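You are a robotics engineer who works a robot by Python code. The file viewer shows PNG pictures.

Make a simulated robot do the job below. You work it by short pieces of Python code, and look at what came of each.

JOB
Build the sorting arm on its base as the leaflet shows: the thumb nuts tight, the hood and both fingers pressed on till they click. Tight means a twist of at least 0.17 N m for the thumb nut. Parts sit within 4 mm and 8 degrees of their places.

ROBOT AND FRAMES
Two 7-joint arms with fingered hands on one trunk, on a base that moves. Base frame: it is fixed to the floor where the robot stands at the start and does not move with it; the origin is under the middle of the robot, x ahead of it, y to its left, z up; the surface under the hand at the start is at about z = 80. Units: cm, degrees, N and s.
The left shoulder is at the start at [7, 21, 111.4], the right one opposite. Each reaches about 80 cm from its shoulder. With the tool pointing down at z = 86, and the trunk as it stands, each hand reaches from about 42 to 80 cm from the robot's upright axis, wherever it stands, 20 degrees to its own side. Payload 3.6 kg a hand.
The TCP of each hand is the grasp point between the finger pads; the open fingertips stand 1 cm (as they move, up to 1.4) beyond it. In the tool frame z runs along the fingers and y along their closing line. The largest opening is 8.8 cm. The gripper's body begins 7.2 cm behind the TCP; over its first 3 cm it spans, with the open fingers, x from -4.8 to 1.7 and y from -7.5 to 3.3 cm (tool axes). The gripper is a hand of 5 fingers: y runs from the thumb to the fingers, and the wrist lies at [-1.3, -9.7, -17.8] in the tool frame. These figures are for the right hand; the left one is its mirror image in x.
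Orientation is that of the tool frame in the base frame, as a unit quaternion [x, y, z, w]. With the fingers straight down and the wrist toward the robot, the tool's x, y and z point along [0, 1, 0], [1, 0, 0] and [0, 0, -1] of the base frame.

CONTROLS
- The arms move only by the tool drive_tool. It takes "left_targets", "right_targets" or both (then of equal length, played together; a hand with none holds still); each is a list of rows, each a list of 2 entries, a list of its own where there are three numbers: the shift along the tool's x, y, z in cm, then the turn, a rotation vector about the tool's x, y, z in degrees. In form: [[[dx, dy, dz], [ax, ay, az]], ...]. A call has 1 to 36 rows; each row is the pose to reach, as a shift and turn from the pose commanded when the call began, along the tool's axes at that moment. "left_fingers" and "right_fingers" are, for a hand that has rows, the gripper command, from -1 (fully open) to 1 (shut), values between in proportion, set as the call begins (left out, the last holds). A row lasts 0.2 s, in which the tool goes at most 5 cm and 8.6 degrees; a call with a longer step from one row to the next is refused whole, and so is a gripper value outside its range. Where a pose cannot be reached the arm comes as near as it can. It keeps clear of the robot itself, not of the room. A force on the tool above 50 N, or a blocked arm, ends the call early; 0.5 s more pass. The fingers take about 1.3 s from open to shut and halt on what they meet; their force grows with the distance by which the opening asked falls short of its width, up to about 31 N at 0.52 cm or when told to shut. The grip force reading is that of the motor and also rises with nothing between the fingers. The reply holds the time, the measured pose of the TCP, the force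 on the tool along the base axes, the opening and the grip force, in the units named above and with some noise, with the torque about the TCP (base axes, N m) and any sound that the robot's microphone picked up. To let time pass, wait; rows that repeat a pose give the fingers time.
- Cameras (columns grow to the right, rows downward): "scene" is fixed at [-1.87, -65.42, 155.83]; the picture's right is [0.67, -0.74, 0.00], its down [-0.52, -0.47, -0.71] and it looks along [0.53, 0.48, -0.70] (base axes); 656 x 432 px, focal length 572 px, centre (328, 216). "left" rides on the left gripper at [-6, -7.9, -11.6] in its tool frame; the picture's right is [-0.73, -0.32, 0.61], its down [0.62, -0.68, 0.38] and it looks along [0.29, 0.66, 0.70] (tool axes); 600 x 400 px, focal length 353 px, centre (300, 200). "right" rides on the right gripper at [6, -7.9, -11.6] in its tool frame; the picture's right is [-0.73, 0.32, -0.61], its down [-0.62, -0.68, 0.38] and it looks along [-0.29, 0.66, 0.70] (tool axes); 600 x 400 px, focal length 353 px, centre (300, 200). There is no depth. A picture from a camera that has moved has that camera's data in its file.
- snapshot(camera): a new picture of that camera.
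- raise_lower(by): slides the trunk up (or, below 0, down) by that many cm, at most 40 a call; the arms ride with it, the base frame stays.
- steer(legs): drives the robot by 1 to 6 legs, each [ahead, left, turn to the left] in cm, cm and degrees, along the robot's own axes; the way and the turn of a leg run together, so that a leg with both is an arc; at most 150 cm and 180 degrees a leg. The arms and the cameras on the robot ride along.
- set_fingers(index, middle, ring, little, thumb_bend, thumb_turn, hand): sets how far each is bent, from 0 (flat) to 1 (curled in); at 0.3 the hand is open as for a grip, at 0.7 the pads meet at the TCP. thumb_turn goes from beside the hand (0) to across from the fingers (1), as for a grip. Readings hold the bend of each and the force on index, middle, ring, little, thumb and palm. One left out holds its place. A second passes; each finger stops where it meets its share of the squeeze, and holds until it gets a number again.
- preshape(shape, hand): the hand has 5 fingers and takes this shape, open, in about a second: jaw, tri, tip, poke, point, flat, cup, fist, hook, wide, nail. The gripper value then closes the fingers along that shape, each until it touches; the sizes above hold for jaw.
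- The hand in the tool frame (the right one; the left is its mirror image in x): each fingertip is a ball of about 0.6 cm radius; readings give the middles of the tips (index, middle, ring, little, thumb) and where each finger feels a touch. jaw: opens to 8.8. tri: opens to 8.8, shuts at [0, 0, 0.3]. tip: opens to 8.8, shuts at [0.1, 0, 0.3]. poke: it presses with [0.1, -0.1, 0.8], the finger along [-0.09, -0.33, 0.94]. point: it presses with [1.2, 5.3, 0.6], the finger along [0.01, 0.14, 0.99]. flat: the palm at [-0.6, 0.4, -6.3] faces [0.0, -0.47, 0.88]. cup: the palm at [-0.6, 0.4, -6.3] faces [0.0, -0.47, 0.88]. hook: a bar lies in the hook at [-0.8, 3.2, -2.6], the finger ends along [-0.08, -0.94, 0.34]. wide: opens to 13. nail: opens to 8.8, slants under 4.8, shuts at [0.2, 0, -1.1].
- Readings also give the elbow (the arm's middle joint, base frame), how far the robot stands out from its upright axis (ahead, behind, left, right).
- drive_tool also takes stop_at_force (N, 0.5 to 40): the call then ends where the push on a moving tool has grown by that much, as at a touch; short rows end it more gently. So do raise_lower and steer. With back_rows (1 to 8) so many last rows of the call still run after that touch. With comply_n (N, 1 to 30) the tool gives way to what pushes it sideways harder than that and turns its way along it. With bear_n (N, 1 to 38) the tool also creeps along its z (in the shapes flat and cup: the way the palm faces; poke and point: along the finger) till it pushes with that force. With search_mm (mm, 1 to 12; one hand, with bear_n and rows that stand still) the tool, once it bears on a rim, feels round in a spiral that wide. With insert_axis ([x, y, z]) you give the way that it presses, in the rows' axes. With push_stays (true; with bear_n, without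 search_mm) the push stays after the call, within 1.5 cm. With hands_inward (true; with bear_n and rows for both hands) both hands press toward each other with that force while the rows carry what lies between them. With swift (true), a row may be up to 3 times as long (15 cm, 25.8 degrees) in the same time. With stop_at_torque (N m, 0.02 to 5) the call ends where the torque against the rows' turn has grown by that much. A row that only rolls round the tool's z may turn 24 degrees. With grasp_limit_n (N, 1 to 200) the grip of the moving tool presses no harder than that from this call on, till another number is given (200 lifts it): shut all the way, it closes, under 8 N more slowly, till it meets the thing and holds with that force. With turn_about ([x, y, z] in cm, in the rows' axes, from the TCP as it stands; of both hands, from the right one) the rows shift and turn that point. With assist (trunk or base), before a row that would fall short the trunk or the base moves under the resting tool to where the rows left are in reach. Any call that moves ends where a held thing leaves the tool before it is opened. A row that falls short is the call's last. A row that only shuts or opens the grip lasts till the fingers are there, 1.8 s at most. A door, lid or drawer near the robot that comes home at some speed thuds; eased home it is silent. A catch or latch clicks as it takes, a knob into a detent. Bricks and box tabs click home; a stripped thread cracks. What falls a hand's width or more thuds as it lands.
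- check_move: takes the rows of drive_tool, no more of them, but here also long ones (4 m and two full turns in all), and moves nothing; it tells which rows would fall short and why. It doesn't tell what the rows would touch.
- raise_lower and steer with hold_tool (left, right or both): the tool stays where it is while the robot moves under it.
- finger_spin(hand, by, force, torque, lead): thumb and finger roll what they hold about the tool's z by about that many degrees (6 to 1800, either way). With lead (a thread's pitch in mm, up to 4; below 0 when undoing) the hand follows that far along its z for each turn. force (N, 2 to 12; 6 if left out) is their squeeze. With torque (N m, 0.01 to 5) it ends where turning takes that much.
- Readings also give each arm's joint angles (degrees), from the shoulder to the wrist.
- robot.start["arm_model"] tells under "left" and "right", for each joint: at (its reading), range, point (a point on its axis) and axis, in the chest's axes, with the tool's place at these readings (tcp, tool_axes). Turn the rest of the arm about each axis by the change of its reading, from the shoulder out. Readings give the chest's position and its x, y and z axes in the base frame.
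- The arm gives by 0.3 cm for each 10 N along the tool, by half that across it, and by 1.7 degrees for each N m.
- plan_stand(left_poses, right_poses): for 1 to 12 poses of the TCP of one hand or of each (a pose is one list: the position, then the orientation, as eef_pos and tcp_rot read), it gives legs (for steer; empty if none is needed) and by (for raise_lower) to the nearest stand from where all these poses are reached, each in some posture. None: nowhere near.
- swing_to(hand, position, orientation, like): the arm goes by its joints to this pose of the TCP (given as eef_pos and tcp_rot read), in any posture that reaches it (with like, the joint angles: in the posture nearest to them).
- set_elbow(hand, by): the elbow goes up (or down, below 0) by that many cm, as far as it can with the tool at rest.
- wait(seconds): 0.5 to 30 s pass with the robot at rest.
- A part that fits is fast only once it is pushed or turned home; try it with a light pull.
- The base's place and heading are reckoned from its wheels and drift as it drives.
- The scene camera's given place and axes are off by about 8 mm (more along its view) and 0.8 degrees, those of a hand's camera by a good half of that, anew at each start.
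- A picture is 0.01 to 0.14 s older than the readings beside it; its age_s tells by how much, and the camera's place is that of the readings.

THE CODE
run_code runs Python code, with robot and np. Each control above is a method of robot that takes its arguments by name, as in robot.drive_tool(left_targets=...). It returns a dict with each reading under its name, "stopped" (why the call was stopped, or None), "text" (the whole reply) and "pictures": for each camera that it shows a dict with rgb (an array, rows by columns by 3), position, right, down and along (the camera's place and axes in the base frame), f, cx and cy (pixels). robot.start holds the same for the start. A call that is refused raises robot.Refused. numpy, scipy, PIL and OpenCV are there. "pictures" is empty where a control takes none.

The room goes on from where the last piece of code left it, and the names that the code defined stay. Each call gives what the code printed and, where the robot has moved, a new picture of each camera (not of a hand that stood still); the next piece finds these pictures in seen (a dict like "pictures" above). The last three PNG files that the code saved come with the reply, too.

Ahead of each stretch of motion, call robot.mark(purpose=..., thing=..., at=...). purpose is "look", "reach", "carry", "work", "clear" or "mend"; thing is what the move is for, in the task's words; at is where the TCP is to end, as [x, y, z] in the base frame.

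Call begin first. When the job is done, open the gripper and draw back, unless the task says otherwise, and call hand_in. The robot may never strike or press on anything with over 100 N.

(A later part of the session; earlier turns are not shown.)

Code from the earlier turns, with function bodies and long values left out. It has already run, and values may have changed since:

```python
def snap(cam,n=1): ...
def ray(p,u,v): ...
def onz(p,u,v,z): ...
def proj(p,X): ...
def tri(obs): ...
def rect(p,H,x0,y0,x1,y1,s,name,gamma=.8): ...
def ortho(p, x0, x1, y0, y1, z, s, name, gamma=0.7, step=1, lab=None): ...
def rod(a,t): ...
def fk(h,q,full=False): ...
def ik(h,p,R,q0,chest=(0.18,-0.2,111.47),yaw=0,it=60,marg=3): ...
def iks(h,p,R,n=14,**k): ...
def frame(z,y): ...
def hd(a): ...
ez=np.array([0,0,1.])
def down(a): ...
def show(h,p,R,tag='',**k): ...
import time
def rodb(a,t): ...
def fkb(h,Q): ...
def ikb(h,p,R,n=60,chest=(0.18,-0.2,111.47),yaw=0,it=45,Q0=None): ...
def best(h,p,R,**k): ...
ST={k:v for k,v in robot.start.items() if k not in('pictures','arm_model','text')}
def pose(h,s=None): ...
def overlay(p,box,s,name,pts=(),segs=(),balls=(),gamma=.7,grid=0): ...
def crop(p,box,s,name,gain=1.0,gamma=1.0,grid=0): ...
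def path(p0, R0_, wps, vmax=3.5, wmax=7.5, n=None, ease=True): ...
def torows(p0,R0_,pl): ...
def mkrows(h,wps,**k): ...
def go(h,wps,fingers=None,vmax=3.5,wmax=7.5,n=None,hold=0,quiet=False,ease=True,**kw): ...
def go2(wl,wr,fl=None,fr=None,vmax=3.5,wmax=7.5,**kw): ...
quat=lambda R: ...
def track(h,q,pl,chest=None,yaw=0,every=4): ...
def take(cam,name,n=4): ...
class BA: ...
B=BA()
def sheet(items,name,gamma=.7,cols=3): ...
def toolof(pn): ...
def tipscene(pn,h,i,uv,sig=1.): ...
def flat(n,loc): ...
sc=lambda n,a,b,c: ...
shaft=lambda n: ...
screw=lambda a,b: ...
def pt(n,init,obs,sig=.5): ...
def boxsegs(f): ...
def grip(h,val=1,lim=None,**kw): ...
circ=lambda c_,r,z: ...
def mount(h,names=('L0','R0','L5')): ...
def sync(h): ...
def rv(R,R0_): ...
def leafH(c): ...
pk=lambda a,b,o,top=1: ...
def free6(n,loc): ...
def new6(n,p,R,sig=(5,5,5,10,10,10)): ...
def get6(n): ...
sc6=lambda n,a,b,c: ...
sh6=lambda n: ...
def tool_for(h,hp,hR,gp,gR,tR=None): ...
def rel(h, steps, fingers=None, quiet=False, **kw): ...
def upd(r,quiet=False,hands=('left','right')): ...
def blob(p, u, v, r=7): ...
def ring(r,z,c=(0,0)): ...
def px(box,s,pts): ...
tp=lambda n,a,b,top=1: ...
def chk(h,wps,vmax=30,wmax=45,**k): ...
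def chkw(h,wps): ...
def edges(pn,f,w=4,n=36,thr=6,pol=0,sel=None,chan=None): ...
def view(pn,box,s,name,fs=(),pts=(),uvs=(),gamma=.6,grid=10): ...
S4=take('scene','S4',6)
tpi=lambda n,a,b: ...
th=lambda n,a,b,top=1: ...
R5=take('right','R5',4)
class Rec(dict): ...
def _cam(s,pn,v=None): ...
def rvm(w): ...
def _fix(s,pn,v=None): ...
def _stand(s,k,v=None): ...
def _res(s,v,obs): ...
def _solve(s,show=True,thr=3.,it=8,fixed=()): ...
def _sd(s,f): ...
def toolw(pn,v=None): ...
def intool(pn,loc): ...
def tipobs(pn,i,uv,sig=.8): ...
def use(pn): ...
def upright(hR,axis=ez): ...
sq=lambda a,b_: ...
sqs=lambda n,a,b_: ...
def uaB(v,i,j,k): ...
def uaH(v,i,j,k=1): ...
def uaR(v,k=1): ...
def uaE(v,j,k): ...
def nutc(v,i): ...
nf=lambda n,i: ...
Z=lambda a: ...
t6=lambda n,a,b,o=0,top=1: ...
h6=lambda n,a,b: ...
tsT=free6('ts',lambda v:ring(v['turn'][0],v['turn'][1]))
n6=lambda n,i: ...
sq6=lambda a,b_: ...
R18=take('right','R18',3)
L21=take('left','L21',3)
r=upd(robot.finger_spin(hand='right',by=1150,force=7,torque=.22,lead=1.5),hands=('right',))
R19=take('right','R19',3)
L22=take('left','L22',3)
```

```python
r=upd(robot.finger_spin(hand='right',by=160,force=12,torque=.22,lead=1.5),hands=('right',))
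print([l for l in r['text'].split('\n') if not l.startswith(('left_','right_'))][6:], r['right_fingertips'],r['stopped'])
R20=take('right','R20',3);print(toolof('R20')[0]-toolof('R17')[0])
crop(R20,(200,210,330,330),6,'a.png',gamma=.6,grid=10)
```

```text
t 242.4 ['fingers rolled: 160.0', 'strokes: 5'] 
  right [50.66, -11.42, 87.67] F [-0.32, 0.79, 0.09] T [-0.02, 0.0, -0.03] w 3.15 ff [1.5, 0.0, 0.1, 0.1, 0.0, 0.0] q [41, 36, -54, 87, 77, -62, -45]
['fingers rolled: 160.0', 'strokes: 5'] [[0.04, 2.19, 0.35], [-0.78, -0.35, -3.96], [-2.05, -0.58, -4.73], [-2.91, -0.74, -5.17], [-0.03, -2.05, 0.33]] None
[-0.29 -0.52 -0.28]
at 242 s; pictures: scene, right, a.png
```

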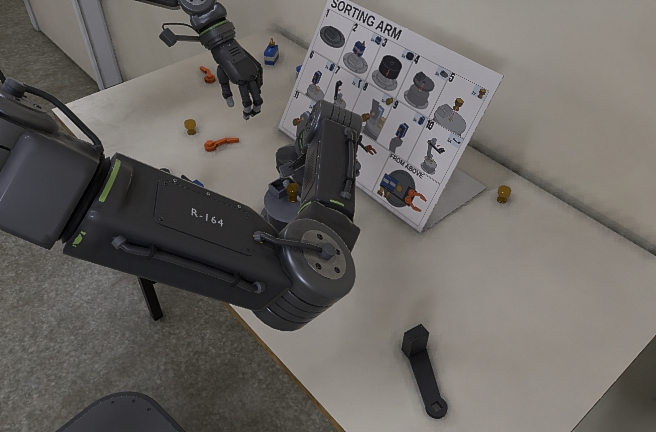

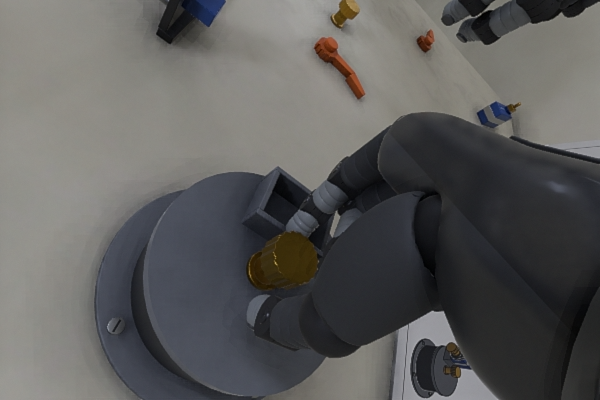

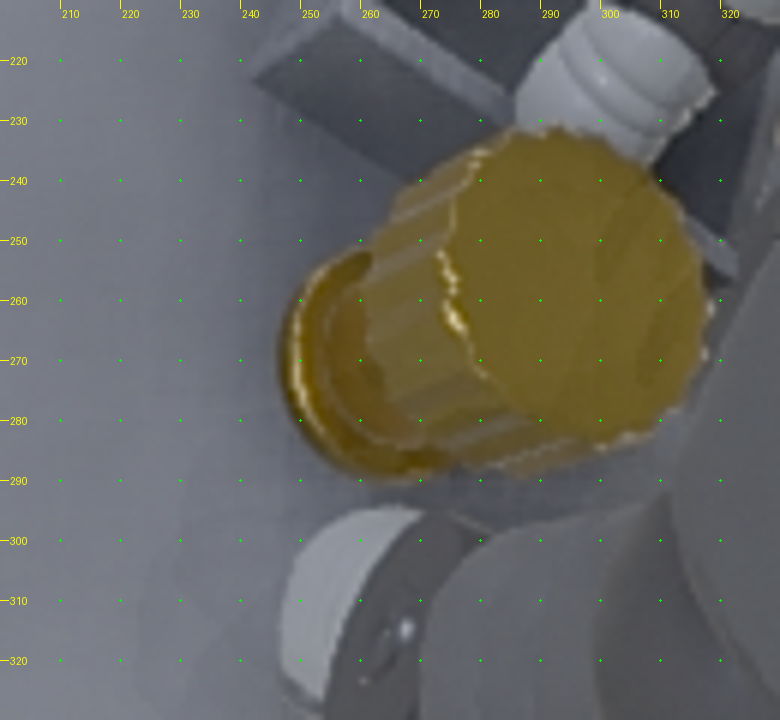

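```python
L23=take('left','L23',3)
t,R=toolof('R20');print(t,R[:,1],R[:,2],np.degrees(np.arctan2(R[1,1],R[0,1])))
print([l for l in r['text'].split('\n') if 'allow' in l])
ns=lambda i:free6('ts',lambda v:nutc(v,i)+[0,0,v['turn'][1]])
pks=[[t6('ts',a,b_,1)(B.v) for a,b_ in((1,1),(1,-1),(-1,-1),(-1,1),(1,1))]]
B.par('p_L23',B.v['p_L19'],.06)
view('L23',(285,70,400,185),8,'a.png',[ns(0),ns(1),ns(2),tsT]+pks,grid=0)
view('R20',(130,160,340,400),4,'b.png',[ns(0),ns(1),ns(2),tsT]+pks,grid=0)
```

```text
[ 50.69 -11.39  87.73] [ 0.22  0.98 -0.02] [-0.01 -0.02 -1.  ] 77.26330264418094
[]
at 242 s; pictures: a.png, b.png
```

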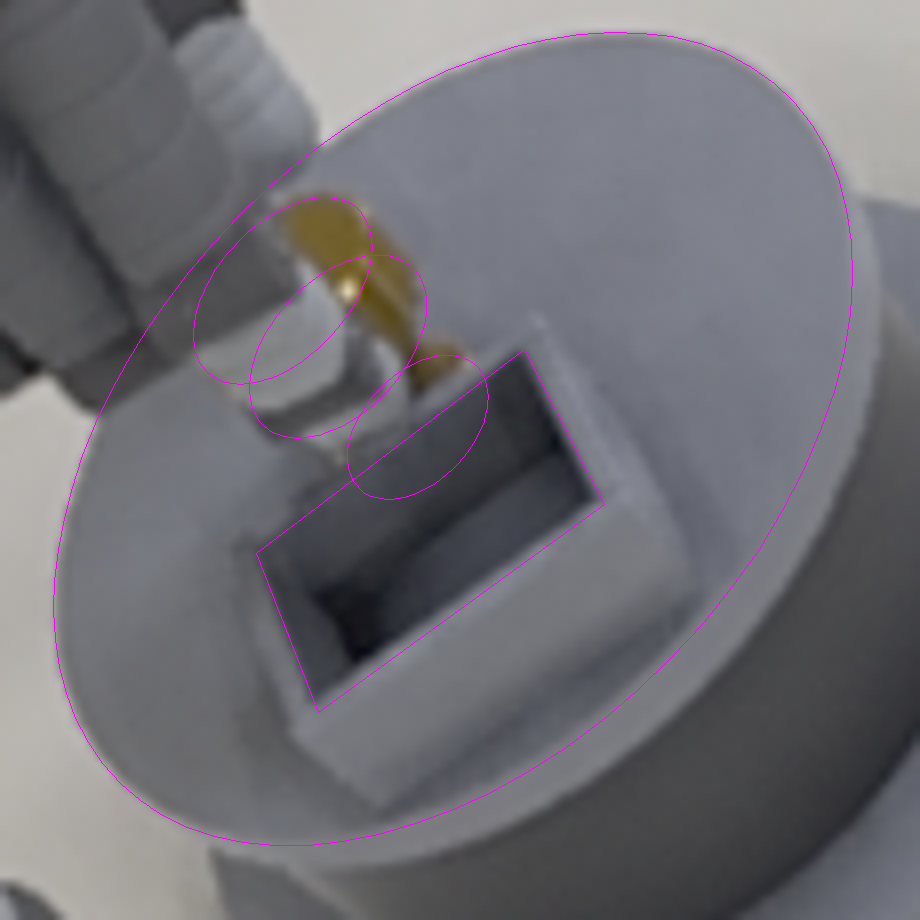

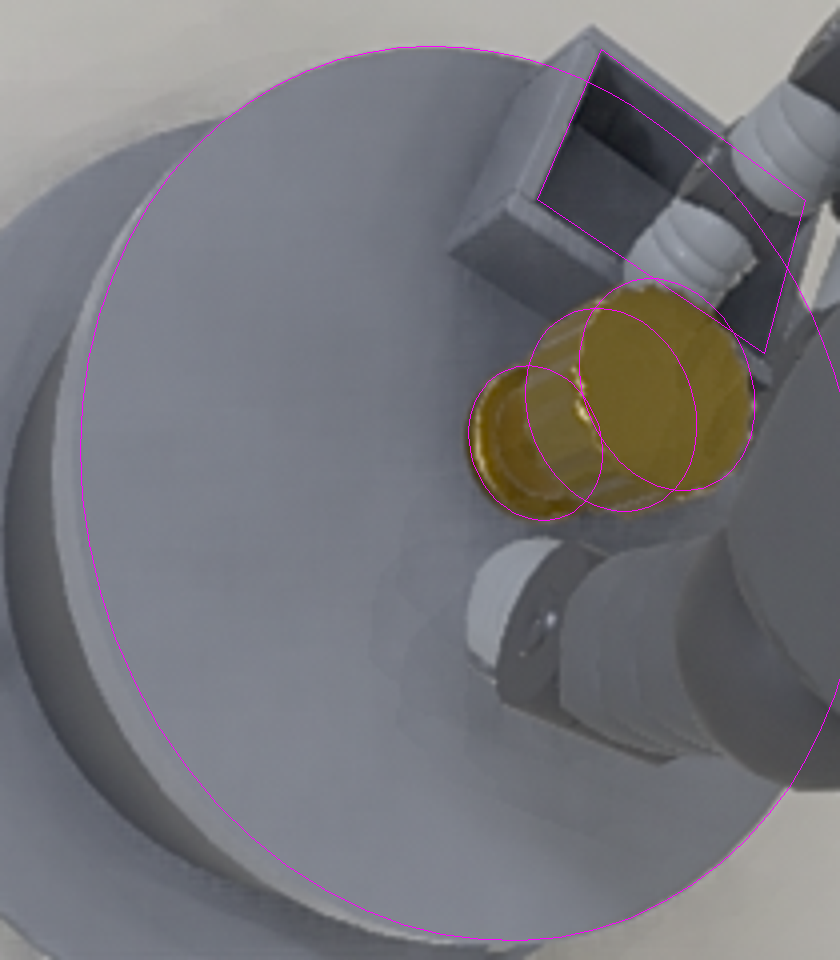

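```python
use('R20');Rn=down(77)
g=np.r_[B.v['ts'][:2],87.66]-Rn@[0,.05,0]
go('right',[(g,Rn)],n=2,hold=1)
print(sync('right')[0]-g)
r=grip('right',1,lim=200)
rows=[[[0,0,0],[0,0,a]] for a in np.arange(2.5,62,2.5)]
r=upd(robot.drive_tool(right_targets=rows,stop_at_torque=.2),hands=('right',))
t,R=pose('right');print('heading',np.degrees(np.arctan2(R[1,1],R[0,1])),r['right_fingertips'][0],r['right_fingertips'][4],r['right_touch'])
R21=take('right','R21',3)
crop(R21,(200,210,330,330),6,'a.png',gamma=.6,grid=10)
```

```text
t 243.6 [] 
  right [50.89, -10.9, 87.69] F [0.0, 0.0, -0.7] T [0.03, 0.0, -0.01] w 3.08 ff [0.1, 0.0, 0.1, 0.1, 0.0, 0.0] q [40, 36, -54, 87, 77, -61, -45]
[-0.16 -0.09  0.05]
t 244.8 [] 
  right [50.84, -10.9, 87.66] F [-0.41, -0.1, 0.22] T [0.01, 0.0, 0.03] w 2.0 ff [25.6, 0.0, 0.1, 0.1, 25.6, 0.0] q [40, 36, -54, 87, 77, -61, -45]
  tips [[0.01, 1.59, 0.32], [-0.72, -0.22, -4.3], [-2.15, -0.68, -4.9], [-2.98, -0.71, -5.38], [0.1, -1.3, 0.21]] gf 22.6 {'right_touch': [[0.01, 1.28, 0.33], None, None, None, [0.01, -1.03, 0.2]]}
t 248.4 ['stopped in row 10 (right hand): the torque grew by the amount asked; the commanded pose is now the measured one'] 
  right [50.87, -10.66, 87.51] F [-2.4, 2.0, 1.2] T [-0.01, 0.01, 0.25] w 1.6 ff [31.5, 0.0, 0.1, 0.0, 27.5, 0.0] q [35, 37, -52, 96, 59, -56, -16]
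heading 55.92064355885118 [0.16, 1.43, 0.27] [-0.32, -1.39, 0.25] [[0.01, 1.16, 0.26], None, None, None, [-0.29, -1.05, 0.21]]
at 248 s; pictures: scene, right, a.png
```

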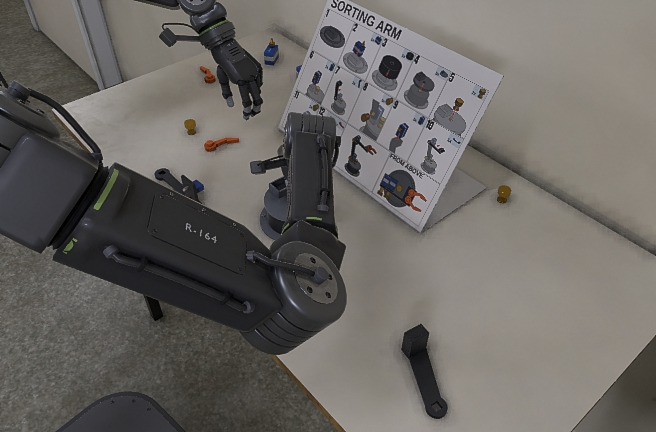

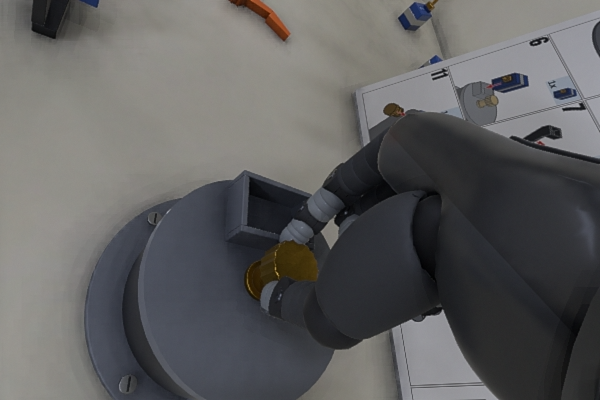

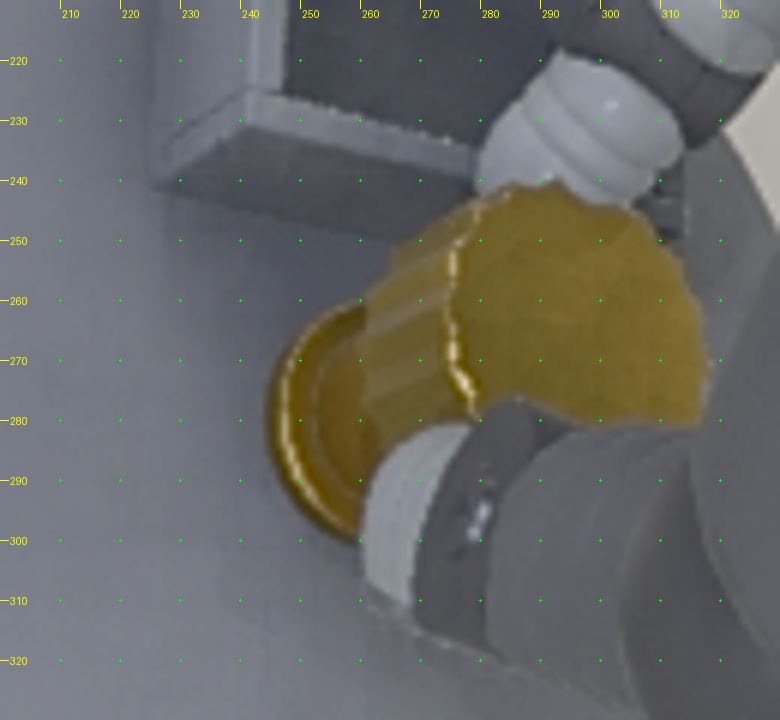

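```python
sheet([(R21,(420,18),26,11),(R20,(498,115),26,11),(S4,(272,52),18,16),(S4,(298,70),18,16),(R5,(402,45),26,11),(R21,(430,60),26,11)],'a.png',cols=3,gamma=.7)
```

```text
at 248 s; pictures: a.png
```

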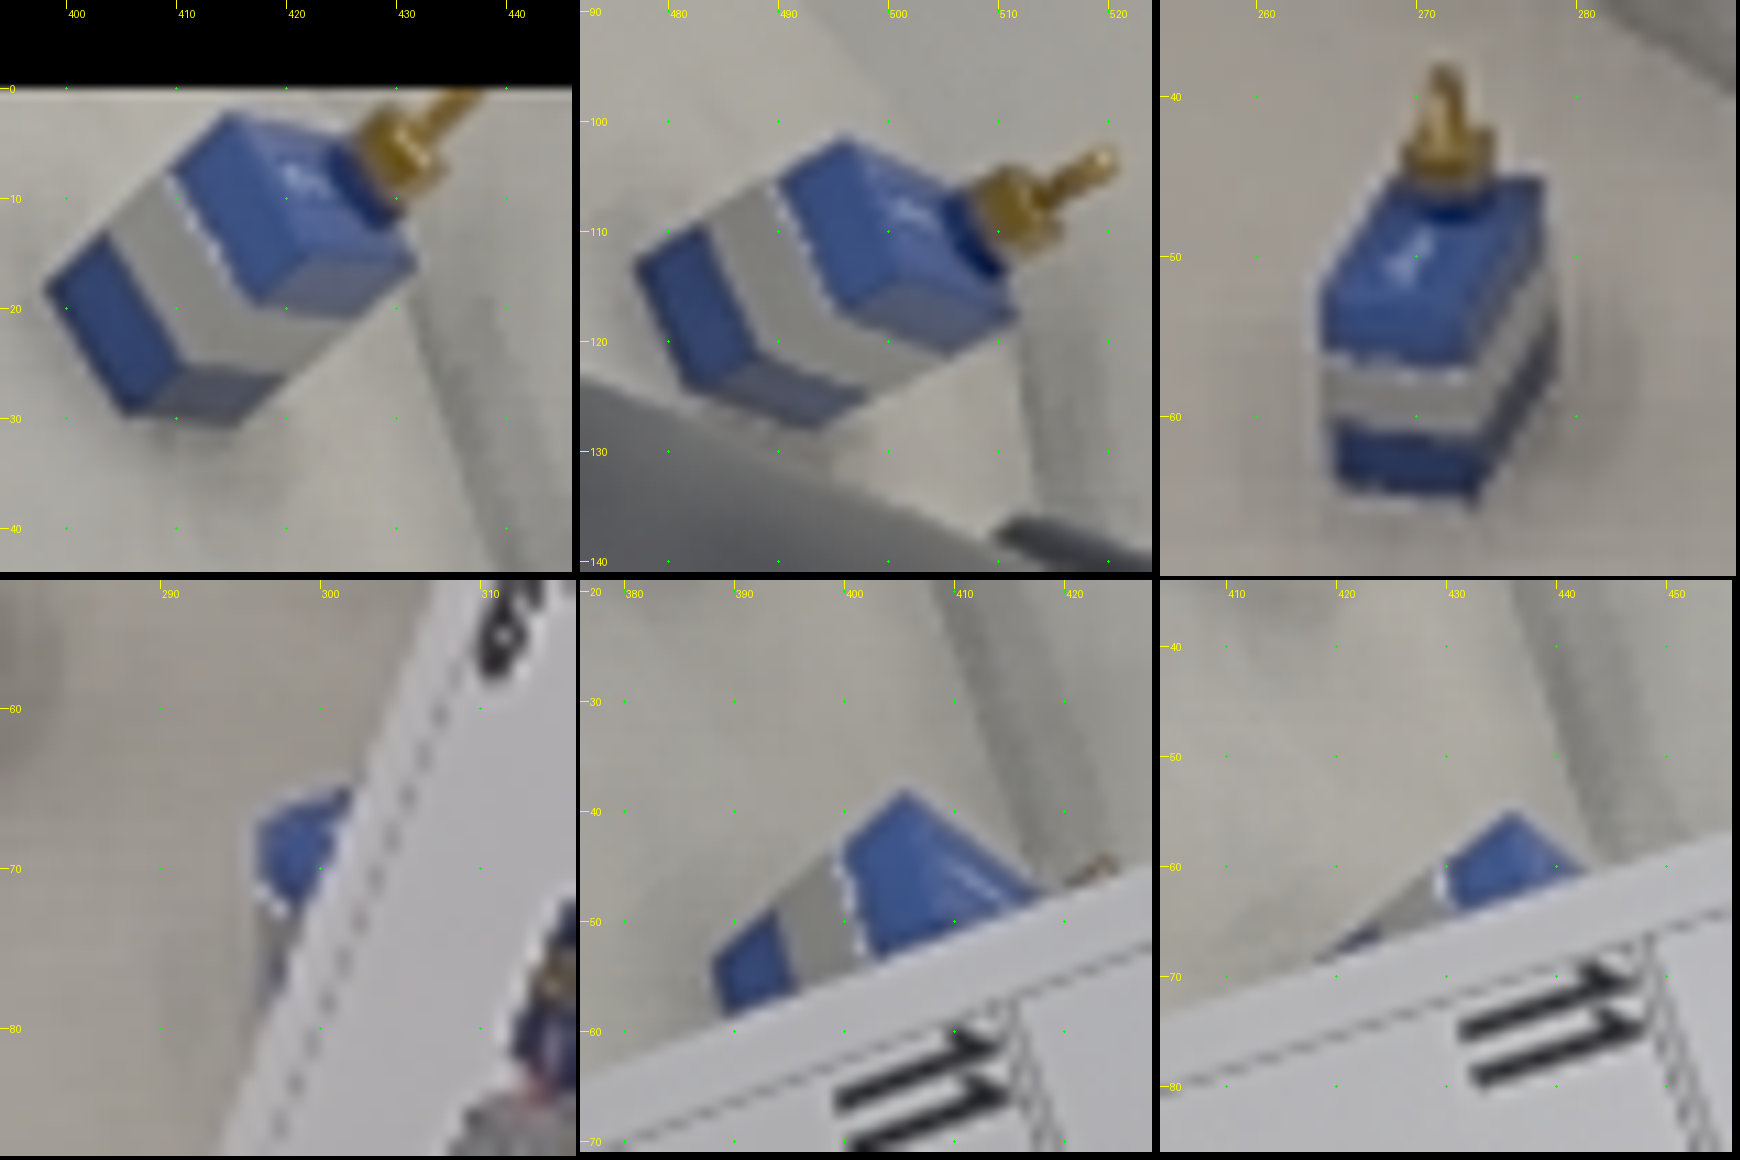

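```python
B.par('sA',[88,35,35]);B.par('sB',[88,22,0])
def tile(c,r,s,col,row,w): return lambda x,y:np.array([c[0]-r+(x-col*w)/s,c[1]-r+(y-row*w)/s])
T=tile((420,18),26,11,0,0,580)
for k,uv in {(-1,1,0):(42,290),(-1,-1,0):(128,420),(1,-1,0):(237,430),(-1,1,1):(230,110),(-1,-1,1):(310,250),(1,-1,1):(420,265)}.items(): B.add('R21',sc('sA',*k),T(*uv),.7,'sA')
T=tile((498,115),26,11,1,0,580)
for k,uv in {(-1,1,0):(630,262),(-1,-1,0):(685,392),(1,-1,0):(812,432),(-1,1,1):(845,132),(-1,-1,1):(898,275),(1,-1,1):(1022,318)}.items(): B.add('R20',sc('sA',*k),T(*uv),.7,'sA')
B.add('R20',shaft('sA'),T(1115,160),.8,'sA')
T=tile((272,52),18,16,2,0,580)
for k,uv in {(-1,1,0):(1335,490),(-1,-1,0):(1480,500),(1,-1,0):(1560,372),(1,-1,1):(1545,175)}.items(): B.add('S4',sc('sA',*k),T(*uv),.7,'sA')
B.add('S4',shaft('sA'),T(1443,68),.7,'sA')
B.add('R21',screw(-1,-1),(128,384),1.);B.add('R20',screw(-1,-1),(116,326),1.)
B.solve(show=['sA'])
T1=tile((298,70),18,16,0,1,580);T2=tile((402,45),26,11,1,1,580);T3=tile((430,60),26,11,2,1,580)
cS,c5,c21=B.cam('S4'),B.cam('R5'),B.cam('R21')
print('top corner',tri([(cS,*T1(255,825)),(c5,*T2(905,788)),(c21,*T3(1513,810))]))
print('R5 bottom',onz(c5,*T2(708,962),80.05),onz(c5,*T2(722,1015),80.05),'top edge',onz(c5,*T2(905,788),83.4),onz(c5,*T2(1045,893),83.4),'stud',onz(c5,*T2(1112,862),85.63))
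print('scene',onz(cS,*T1(255,825),83.4),onz(cS,*T1(352,788),83.4))
c2=B.cam('R2');print('leaflet foot',onz(c2,246,46,80.2),onz(c2,58,95,80.2))
print('back edge',onz(cS,470,146,80.05),onz(cS,655,257,80.05),onz(cS,263,33,80.05),'front',onz(cS,52,110,80.05),onz(cS,345,430,80.05))
```

```text
sA [88.9  33.97 28.4 ] +- [0.16 0.18 0.94]
rms 0.58 [('S3', 'ua', [0.6, -2.1]), ('R0', 'ua', [0.8, -3.2])]
top corner (array([86.26, 22.62, 83.58]), [array([0.2, 0.1]), array([ 0.1, -0.2]), array([-0.2, -0.2])])
R5 bottom [86.47 22.74 80.05] [86.29 21.74 80.05] top edge [86.65 22.92 83.4 ] [89.76 22.36 83.4 ] stud [86.16 19.46 85.63]
scene [86.48 22.9  83.4 ] [88.26 22.57 83.4 ]
leaflet foot [ 82.53 -32.76  80.2 ] [ 63.58 -30.46  80.2 ]
back edge [ 91.95 -23.14  80.05] [ 86.17 -63.9   80.05] [97.85 46.67 80.05] front [39.49 55.13 80.05] [ 26.55 -43.92  80.05]
at 248 s; pictures: none, as the robot has not moved
```

```python
ang=B.v['base'][2];e1=hd(ang);e2=hd(ang+90);O=np.r_[B.v['ts'][:2],0]
A=lambda u,w,z:O+u*e1+w*e2+z*ez
sn=lambda a:np.sin(np.radians(a));cs=lambda a:np.cos(np.radians(a))
def horiz(roll): return frame(e1,cs(roll)*e2+sn(roll)*ez)   # roll 0: y=+e2, -90: y down, 180: y=-e2
xu=hd(72.6)
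poses={
 'L pickA':('left',[89.7,34.4,83.1],frame(-cs(10)*ez-sn(10)*hd(28.4),hd(-61.6))),
 'L placeA':('left',A(-1.33,3.1,88.2),frame(cs(10)*e1-sn(10)*ez,-e2)),
 'R pickU':('right',[42.9,-43.2,83.6],frame(-cs(60)*ez-sn(60)*xu,hd(-17.4))),
 'R placeU':('right',A(.75,6.1,97.4),frame(-cs(60)*e1-sn(60)*ez,e2)),
 'L nut8 180':('left',A(-5.4,3.1,88.35),horiz(180)),
 'L nut8 -135':('left',A(-5.4,3.1,88.35),horiz(-135)),
 'L nut8 -90':('left',A(-5.4,3.1,88.35),horiz(-90)),
 'L pickB':('left',[87,19.4,83.1],down(-10)),
 'R pickN2':('right',[81.3,-36.8,82.5],down(0)),
 'L placeB':('left',A(-1.3,6.1,99.8),horiz(0)),
 'L pickF':('left',[42,10,84],frame(cs(15)*hd(0)-sn(15)*ez,hd(-90))),
 'L placeF':('left',A(1,-4.2,100.5),frame(-cs(15)*ez-sn(15)*e1,-e2)),
 'R nut11 0':('right',A(-5.5,6.1,100),horiz(0)),
 'R nut11 -45':('right',A(-5.5,6.1,100),horiz(-45)),
 'R nut11 45':('right',A(-5.5,6.1,100),horiz(45))}
stands=[(X,Y,dz) for X,Y in((-10,0),(0,0),(8,0),(15,0),(0,-18)) for dz in(-10,0,14,28)]
print(' '*12,' '.join('%3d'%s[0] for s in stands));print(' '*12,' '.join('%3d'%s[1] for s in stands));print(' '*12,' '.join('%3d'%s[2] for s in stands))
t0=time.time()
for k,(h,p,R) in poses.items():
    print('%-12s'%k,' '.join(best(h,p,R,chest=(X+.2,Y-.1,111.5+dz),n=20,it=36) for X,Y,dz in stands))
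print(time.time()-t0)
```

```text
-10 -10 -10 -10   0   0   0   0   8   8   8   8  15  15  15  15   0   0   0   0
               0   0   0   0   0   0   0   0   0   0   0   0   0   0   0   0 -18 -18 -18 -18
             -10   0  14  28 -10   0  14  28 -10   0  14  28 -10   0  14  28 -10   0  14  28
L pickA        -   -   -   -   -   -   -   -   -   -   -   -   -   -   -   -   -   -   -   -
L placeA      41  47  37   -  20  29  41  30   6  17  41  36   -   9  34  40  10  20  44  50
R pickU       11  15  20   -   7  13  21  24   2  12  21  24   -   -  22  27   -   -   4  11
R placeU       -   -   -   -   -   6  11   -  11  17  22  28  19  24  30  35   -   2   -   -
L nut8 180    32  43  41   -  13  25  44  29   2  15  42  35   -   9  37  36   3  16  43  34
L nut8 -135   22  31  40  24  13  18  36  33   2  10  32  35   -   5  27  35   -   6  29  53
L nut8 -90    18  14  20  13  14   6  18  22   6   5  19  21   -   9  20  24   -   2  26  43
L pickB        -   -   -   -   -   -   -   -   -   -   -   -  30  40   -   -   -   -   -   -
R pickN2       -   -   -   -   -   -   -   -  29   9   -   -  35  34  37   -   -   -   -   -
L placeB       -   2   3   -   -   -   3   -   -   -   4   2   -   2   5   2   8  16  22  22
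L pickF       14  25  51  43   -   9  36  49   -   -  29  48   -   -  26  41   7  19  45  30
L placeF       -   -   -   -   -   5  11   -  14  22  25  20  25  28  30  27   -   8  16  18
R nut11 0     17  21  37  47   -   2  20  48   -   -  10  40   -   -   6  36   8  18  27  26
R nut11 -45   22  20  25  36   3   2  14  37   -   -   4  28   -   -   -  24  16  10  13  22
R nut11 45    21  29  39  26   2  12  35  28   -   -  26  28   -   -  22  23  17  22  24  11
11.652754068374634
at 248 s; pictures: none, as the robot has not moved
```

```python
c1,c2_,c3=B.cam('L1'),B.cam('L2'),B.cam('L3')
print('column foot',tri([(c1,529,149),(c2_,531,120),(c3,501,150)]))
crop(c1,(460,0,600,220),4,'a.png',gamma=.45,grid=20)
for tilt in (0,10):
  R_=frame(-cs(tilt)*ez-sn(tilt)*hd(28.4),hd(-61.6))
  for Y in (0,10,20):
    print(tilt,Y,[ (X,dz,best('left',[89.7,34.4,83.1],R_,chest=(X+.2,Y,111.5+dz),n=14,it=36)) for X in (15,18,21) for dz in (-8,0,8)])
pl=lambda p,R:list(p)+quat(R)
print(robot.plan_stand(left_poses=[pl(*poses['L pickA'][1:])])['text'])
crop(S4,(0,150,330,432),3,'b.png',gamma=.5)
```

```text
column foot (array([ -6.63, -12.59,  22.37]), [array([ 0.6, -1. ]), array([-1. , -0.4]), array([0.7, 1.3])])
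0 0 [(15, -8, '  -'), (15, 0, '  -'), (15, 8, '  -'), (18, -8, '  -'), (18, 0, '  -'), (18, 8, '  -'), (21, -8, '  -'), (21, 0, '  -'), (21, 8, '  -')]
0 10 [(15, -8, '  -'), (15, 0, '  -'), (15, 8, '  -'), (18, -8, '  -'), (18, 0, '  -'), (18, 8, '  -'), (21, -8, ' 12'), (21, 0, '  -'), (21, 8, '  -')]
0 20 [(15, -8, '  -'), (15, 0, '  -'), (15, 8, '  -'), (18, -8, '  -'), (18, 0, '  -'), (18, 8, '  -'), (21, -8, ' 23'), (21, 0, ' 27'), (21, 8, '  -')]
10 0 [(15, -8, '  -'), (15, 0, '  -'), (15, 8, '  -'), (18, -8, '  -'), (18, 0, '  -'), (18, 8, '  -'), (21, -8, '  -'), (21, 0, '  -'), (21, 8, '  -')]
10 10 [(15, -8, '  -'), (15, 0, '  -'), (15, 8, '  -'), (18, -8, '  -'), (18, 0, '  -'), (18, 8, '  -'), (21, -8, '  -'), (21, 0, '  -'), (21, 8, '  -')]
10 20 [(15, -8, '  -'), (15, 0, '  -'), (15, 8, '  -'), (18, -8, '  -'), (18, 0, '  -'), (18, 8, '  -'), (21, -8, '  -'), (21, 0, '  -'), (21, 8, '  -')]
legs: [[30.0, 15.0, 0.0], [0.0, 0.0, -15.0]]
by: -20.0
at 248 s; pictures: scene, a.png, b.png
```

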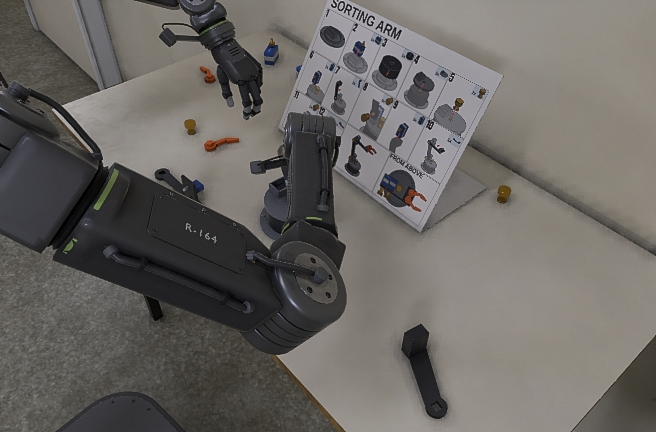

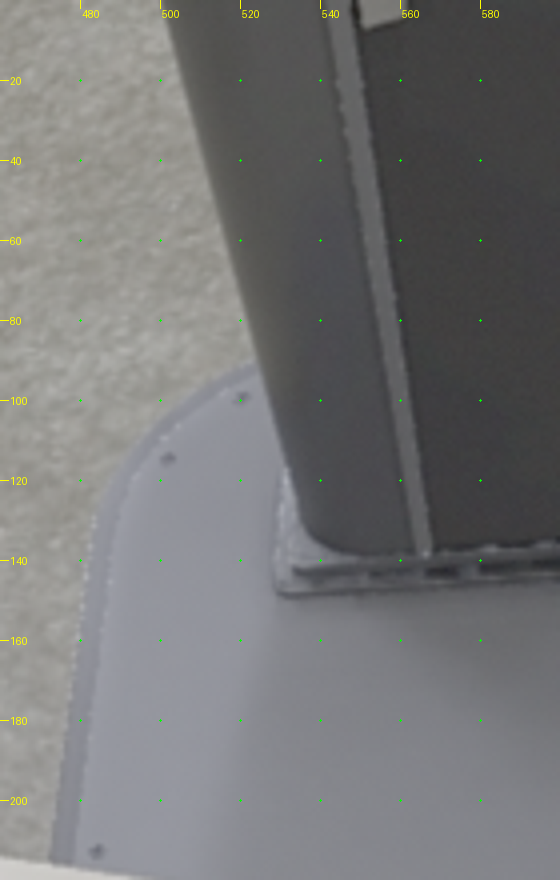

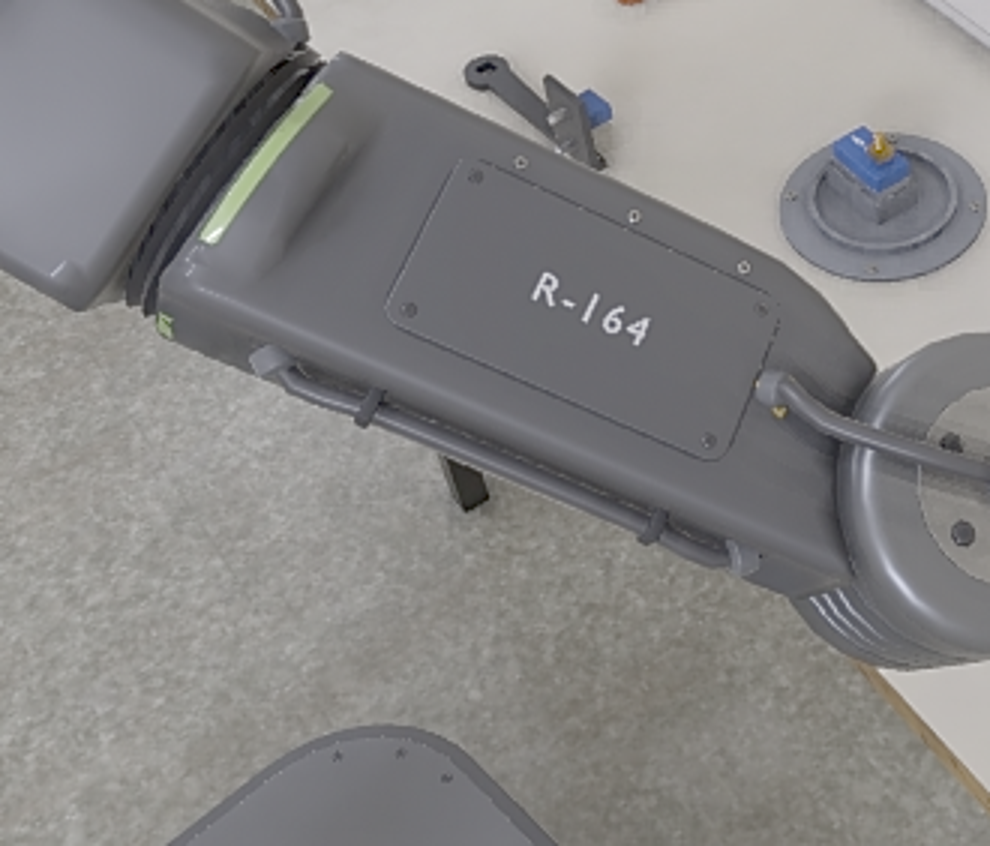

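```python
robot.mark(purpose='clear',thing='first thumb nut',at=[30,-46,104])
rel('right',[[0,0,.1]]*2+[[0,0,.8],[0,0,2.5]],fingers=0.05,quiet=True)
t,R=sync('right');sync('left')
RA=frame(-cs(10)*ez-sn(10)*hd(28.4),hd(-61.6))
go2([([58,19,94],RA)],[(t+[-1,-2,4],R),([30,-46,104],down(15))],fl=-0.1,vmax=4)
print(ST['right_elbow'],ST['left_elbow'],ST['stands out'])
R22=take('right','R22',3);L24=take('left','L24',3)
for X in (27,29): print(X,[(o[0].round(),o[1].round()) for o in ikb('left',[89.7,34.4,83.1],RA,chest=(X+.2,14,126.5),n=14)[:1]])
```

```text
t 253.8 [] 
  left [58.01, 19.03, 94.0] F [0.4, -0.7, -0.2] T [0.03, 0.02, 0.03] w 4.61 ff [0.0, 0.0, 0.0, 0.1, 0.1, 0.0] q [77, 42, -97, 68, 123, -50, -50]
  right [30.25, -46.05, 103.9] F [-0.5, 0.4, 0.0] T [-0.02, 0.0, 0.01] w 4.22 ff [0.1, 0.1, 0.0, 0.0, 0.0, 0.1] q [44, 126, -76, 126, 121, -20, -33]
[-3.06, -47.31, 138.01] [31.04, 39.42, 120.54] [64.6, 26.7, 45.9, 55.7]
27 []
29 [(np.float64(21.0), array([ 63.,  20., -85.,  23., 127., -60., -77.]))]
at 254 s; pictures: scene, right, left
```

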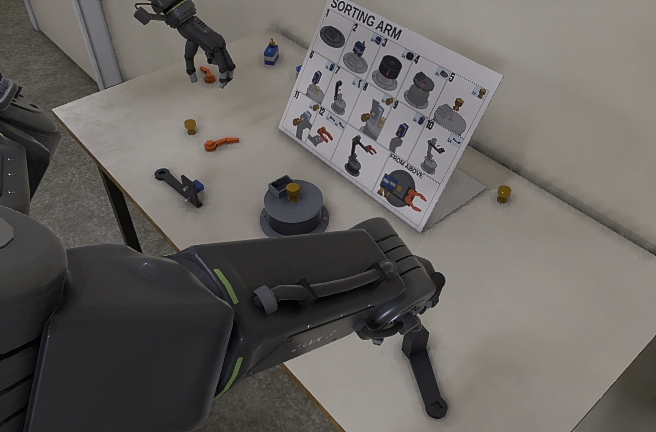

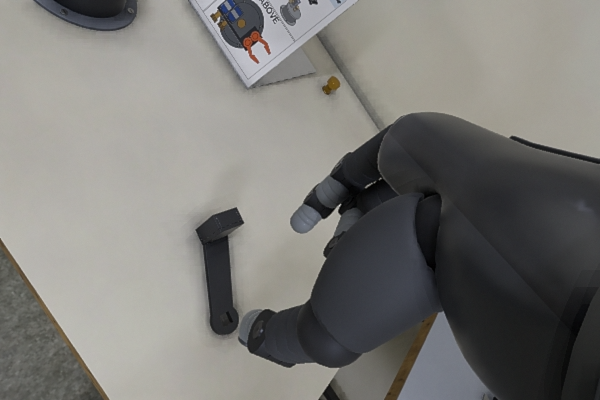

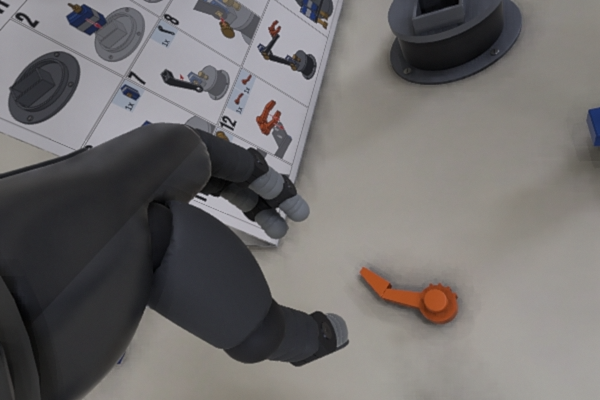

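```python
robot.mark(purpose='reach',thing='second servo',at=[88,33,94])
r=upd(robot.steer(legs=[[30,14,0]]));print(r['robot x, y, heading'],r['chest position'])
STAND=1;B.par('stand1',[0,0,0],np.array([1.,1.,1.]))
L25=take('left','L25',4);R23=take('right','R23',4);S9=take('scene','S9',4)
```

```text
t 256.5 [] 
  left [88.37, 32.42, 93.94] F [0.6, 0.2, 0.4] T [0.02, 0.02, 0.02] w 4.61 ff [0.1, 0.0, 0.0, 0.0, 0.1, 0.0] q [77, 42, -97, 68, 123, -50, -49]
  right [60.23, -32.58, 103.83] F [-0.4, -0.3, -0.1] T [-0.04, -0.02, -0.04] w 4.22 ff [0.1, 0.1, 0.0, 0.0, 0.0, 0.1] q [44, 126, -76, 126, 121, -20, -33]
[30.22, 13.71, -0.1] [30.61, 13.62, 126.32]
at 256 s; pictures: scene, right, left
```

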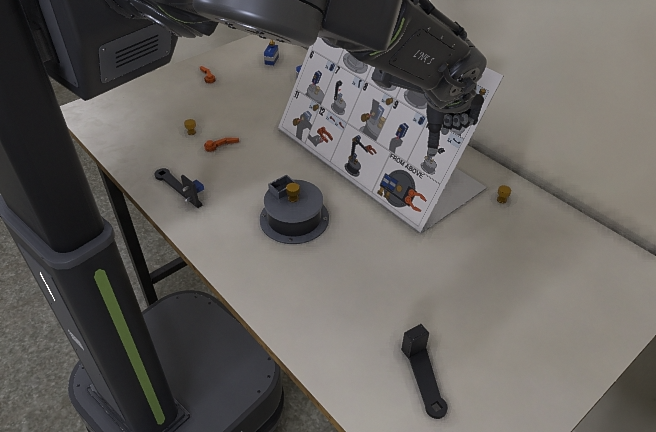

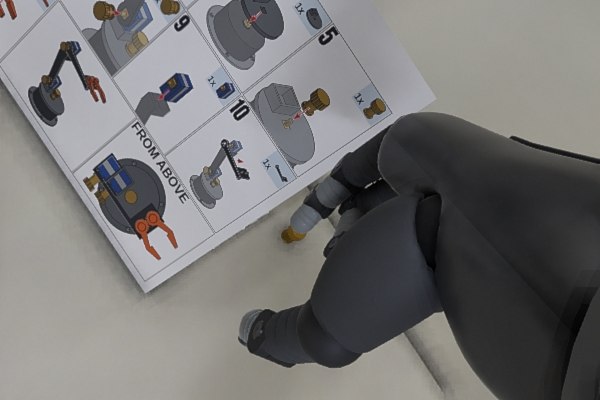

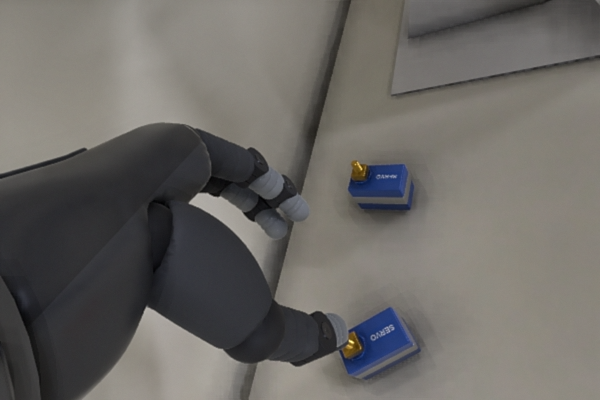

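```python
crop(L25,(325,298,430,388),10,'a.png',gamma=.7,grid=10);crop(L25,(338,150,423,220),11,'b.png',gamma=.7,grid=10)
sheet([(R23,(147,285),14,14),(S9,(420,228),14,14)],'c.png')
```

```text
at 256 s; pictures: a.png, b.png, c.png
```

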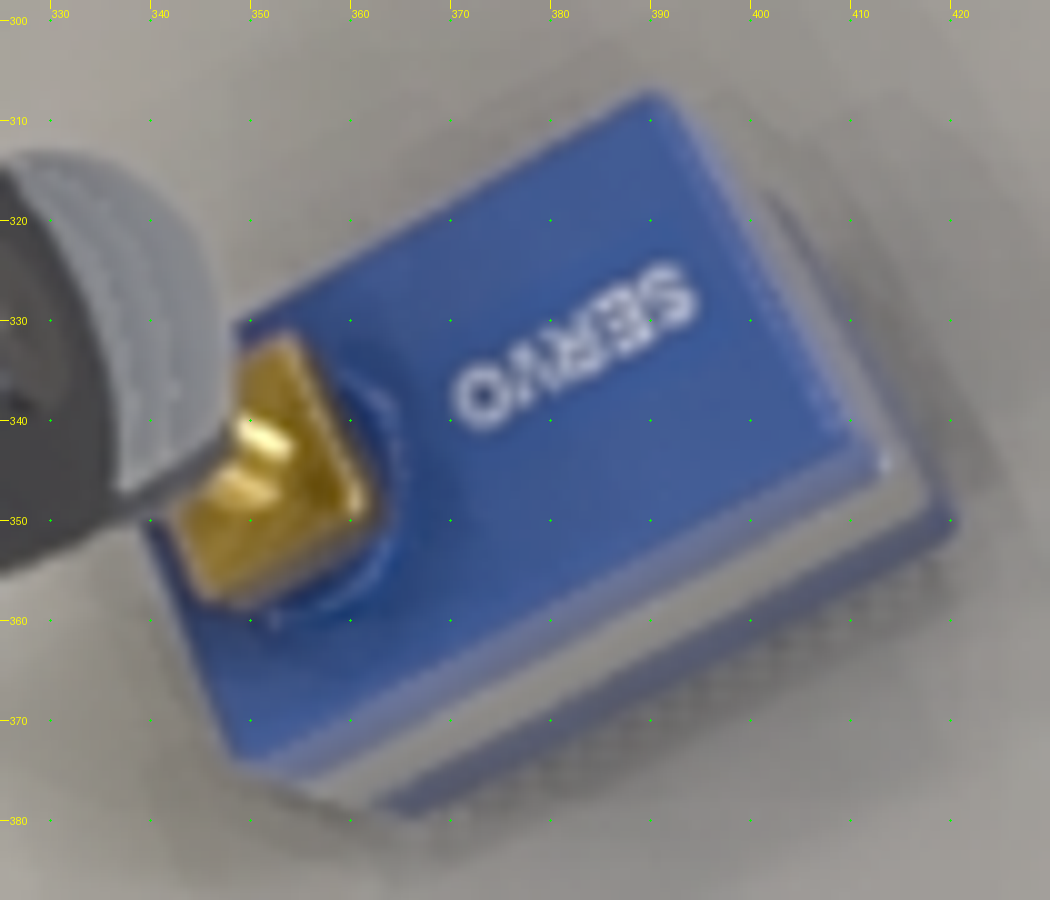

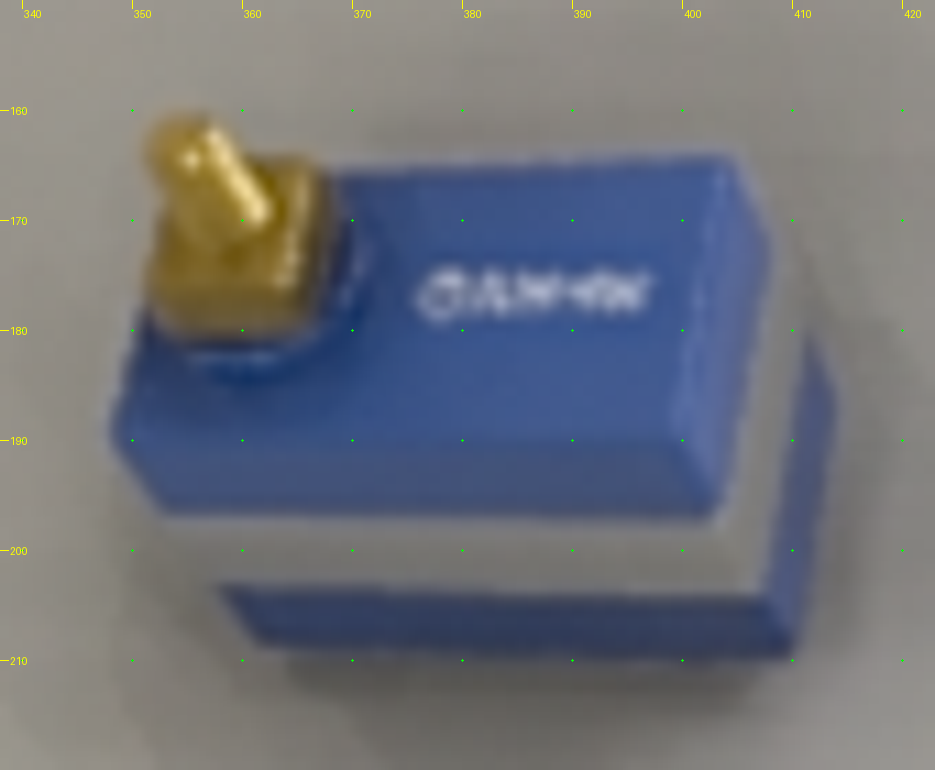

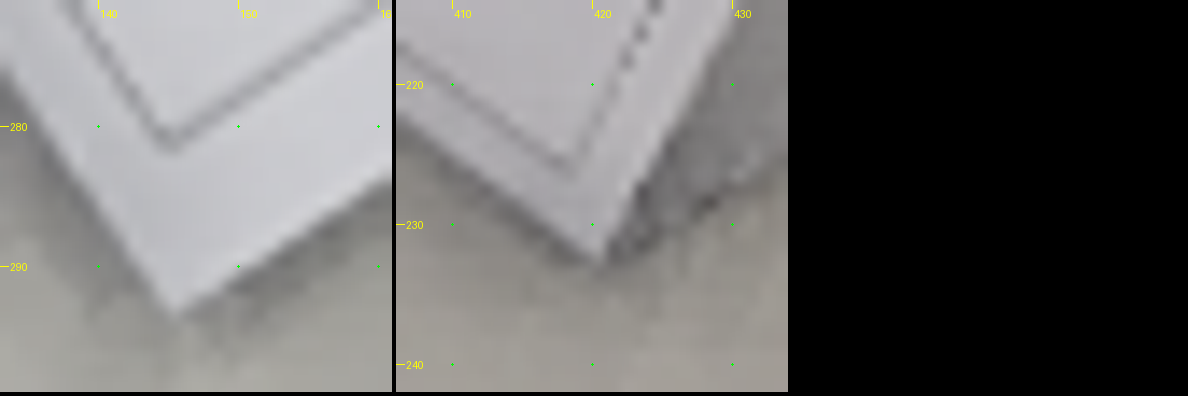

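```python
B.par('sB',[88.5,21.2,-10])
for k,uv in {(-1,-1,1):(390.7,306.7),(-1,1,1):(410.8,342.3),(1,1,1):(348.5,374.3),(-1,1,0):(421.3,350.7),(1,1,0):(365.5,380),(-1,-1,0):(402.8,317.3)}.items(): B.add('L25',sc('sA',*k),uv,.6,'sA')
for k,uv in {(-1,-1,1):(735,152),(-1,1,1):(680,440),(1,1,1):(107,435),(1,1,0):(255,650),(-1,1,0):(795,662),(-1,-1,0):(840,395)}.items(): B.add('L25',sc('sB',*k),px((338,150),11,[uv])[0],.6,'sB')
B.add('L25',shaft('sB'),px((338,150),11,[(182,147)])[0],.7,'sB')
for pn,uv in (('S4',T1(255,825)),('R5',T2(905,788)),('R21',T3(1513,810))): B.add(pn,sc('sB',-1,1,1),uv,.7,'sB')
B.add('R23',lambda v:v['lfBR'],(145.2,281.8),.5);B.add('R23',lambda v:v['lfBRc'],(145.4,293.8),.7)
B.solve(show=['sA','sB','stand1','p_L25','tz'])
def servo_grasp(n,al=10):
    o=B.v[n];xs=hd(o[2]);Rg=frame(-cs(al)*ez-sn(al)*xs,hd(o[2]-90))
    return flat(n,lambda v:[.95,0,v['servo'][2]-.68])(B.v)-Rg@[0,-.05,.3],Rg
g,Rg=servo_grasp('sA');use('L25');print(g)
chk('left',[(g+[0,0,5],Rg),(g,Rg)])
robot.mark(purpose='reach',thing='second servo',at=g.tolist())
go('left',[(g+[0,0,5],Rg),(g+[0,0,.15],Rg)],vmax=2.2,hold=1)
L26=take('left','L26',3);print(toolw('L26')[0]-g)
view('L26',(230,180,410,360),5,'a.png',boxsegs(lambda a,b,z:sc('sA',a,b,z)(B.v)),pts=[shaft('sA')])
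```

```text
sA [88.73 33.77 28.11] +- [0.11 0.1  0.4 ]
sB [ 88.42  21.19 -10.81] +- [0.1 0.1 0.6]
stand1 [0.13 0.1  0.13] +- [0.1  0.12 0.14]
p_L25 [ 0.01  0.02 -0.01  0.04  0.02  0.01] +- [0.06 0.06 0.05 0.09 0.1  0.1 ]
tz [80.05] +- [0.04]
rms 0.58 [('S3', 'ua', [0.6, -2.1]), ('R0', 'ua', [0.8, -3.2])]
[89.63 34.2  83.03]
check left 1 every row is in reach
t 258.4 [] 
  left [89.72, 33.73, 83.45] F [0.1, 0.3, -0.3] T [0.01, 0.02, 0.0] w 4.61 ff [0.1, 0.0, 0.0, 0.1, 0.1, 0.0] q [63, 29, -88, 40, 127, -53, -70]
[-0.02 -0.02  0.33]
at 258 s; pictures: scene, left, a.png
```

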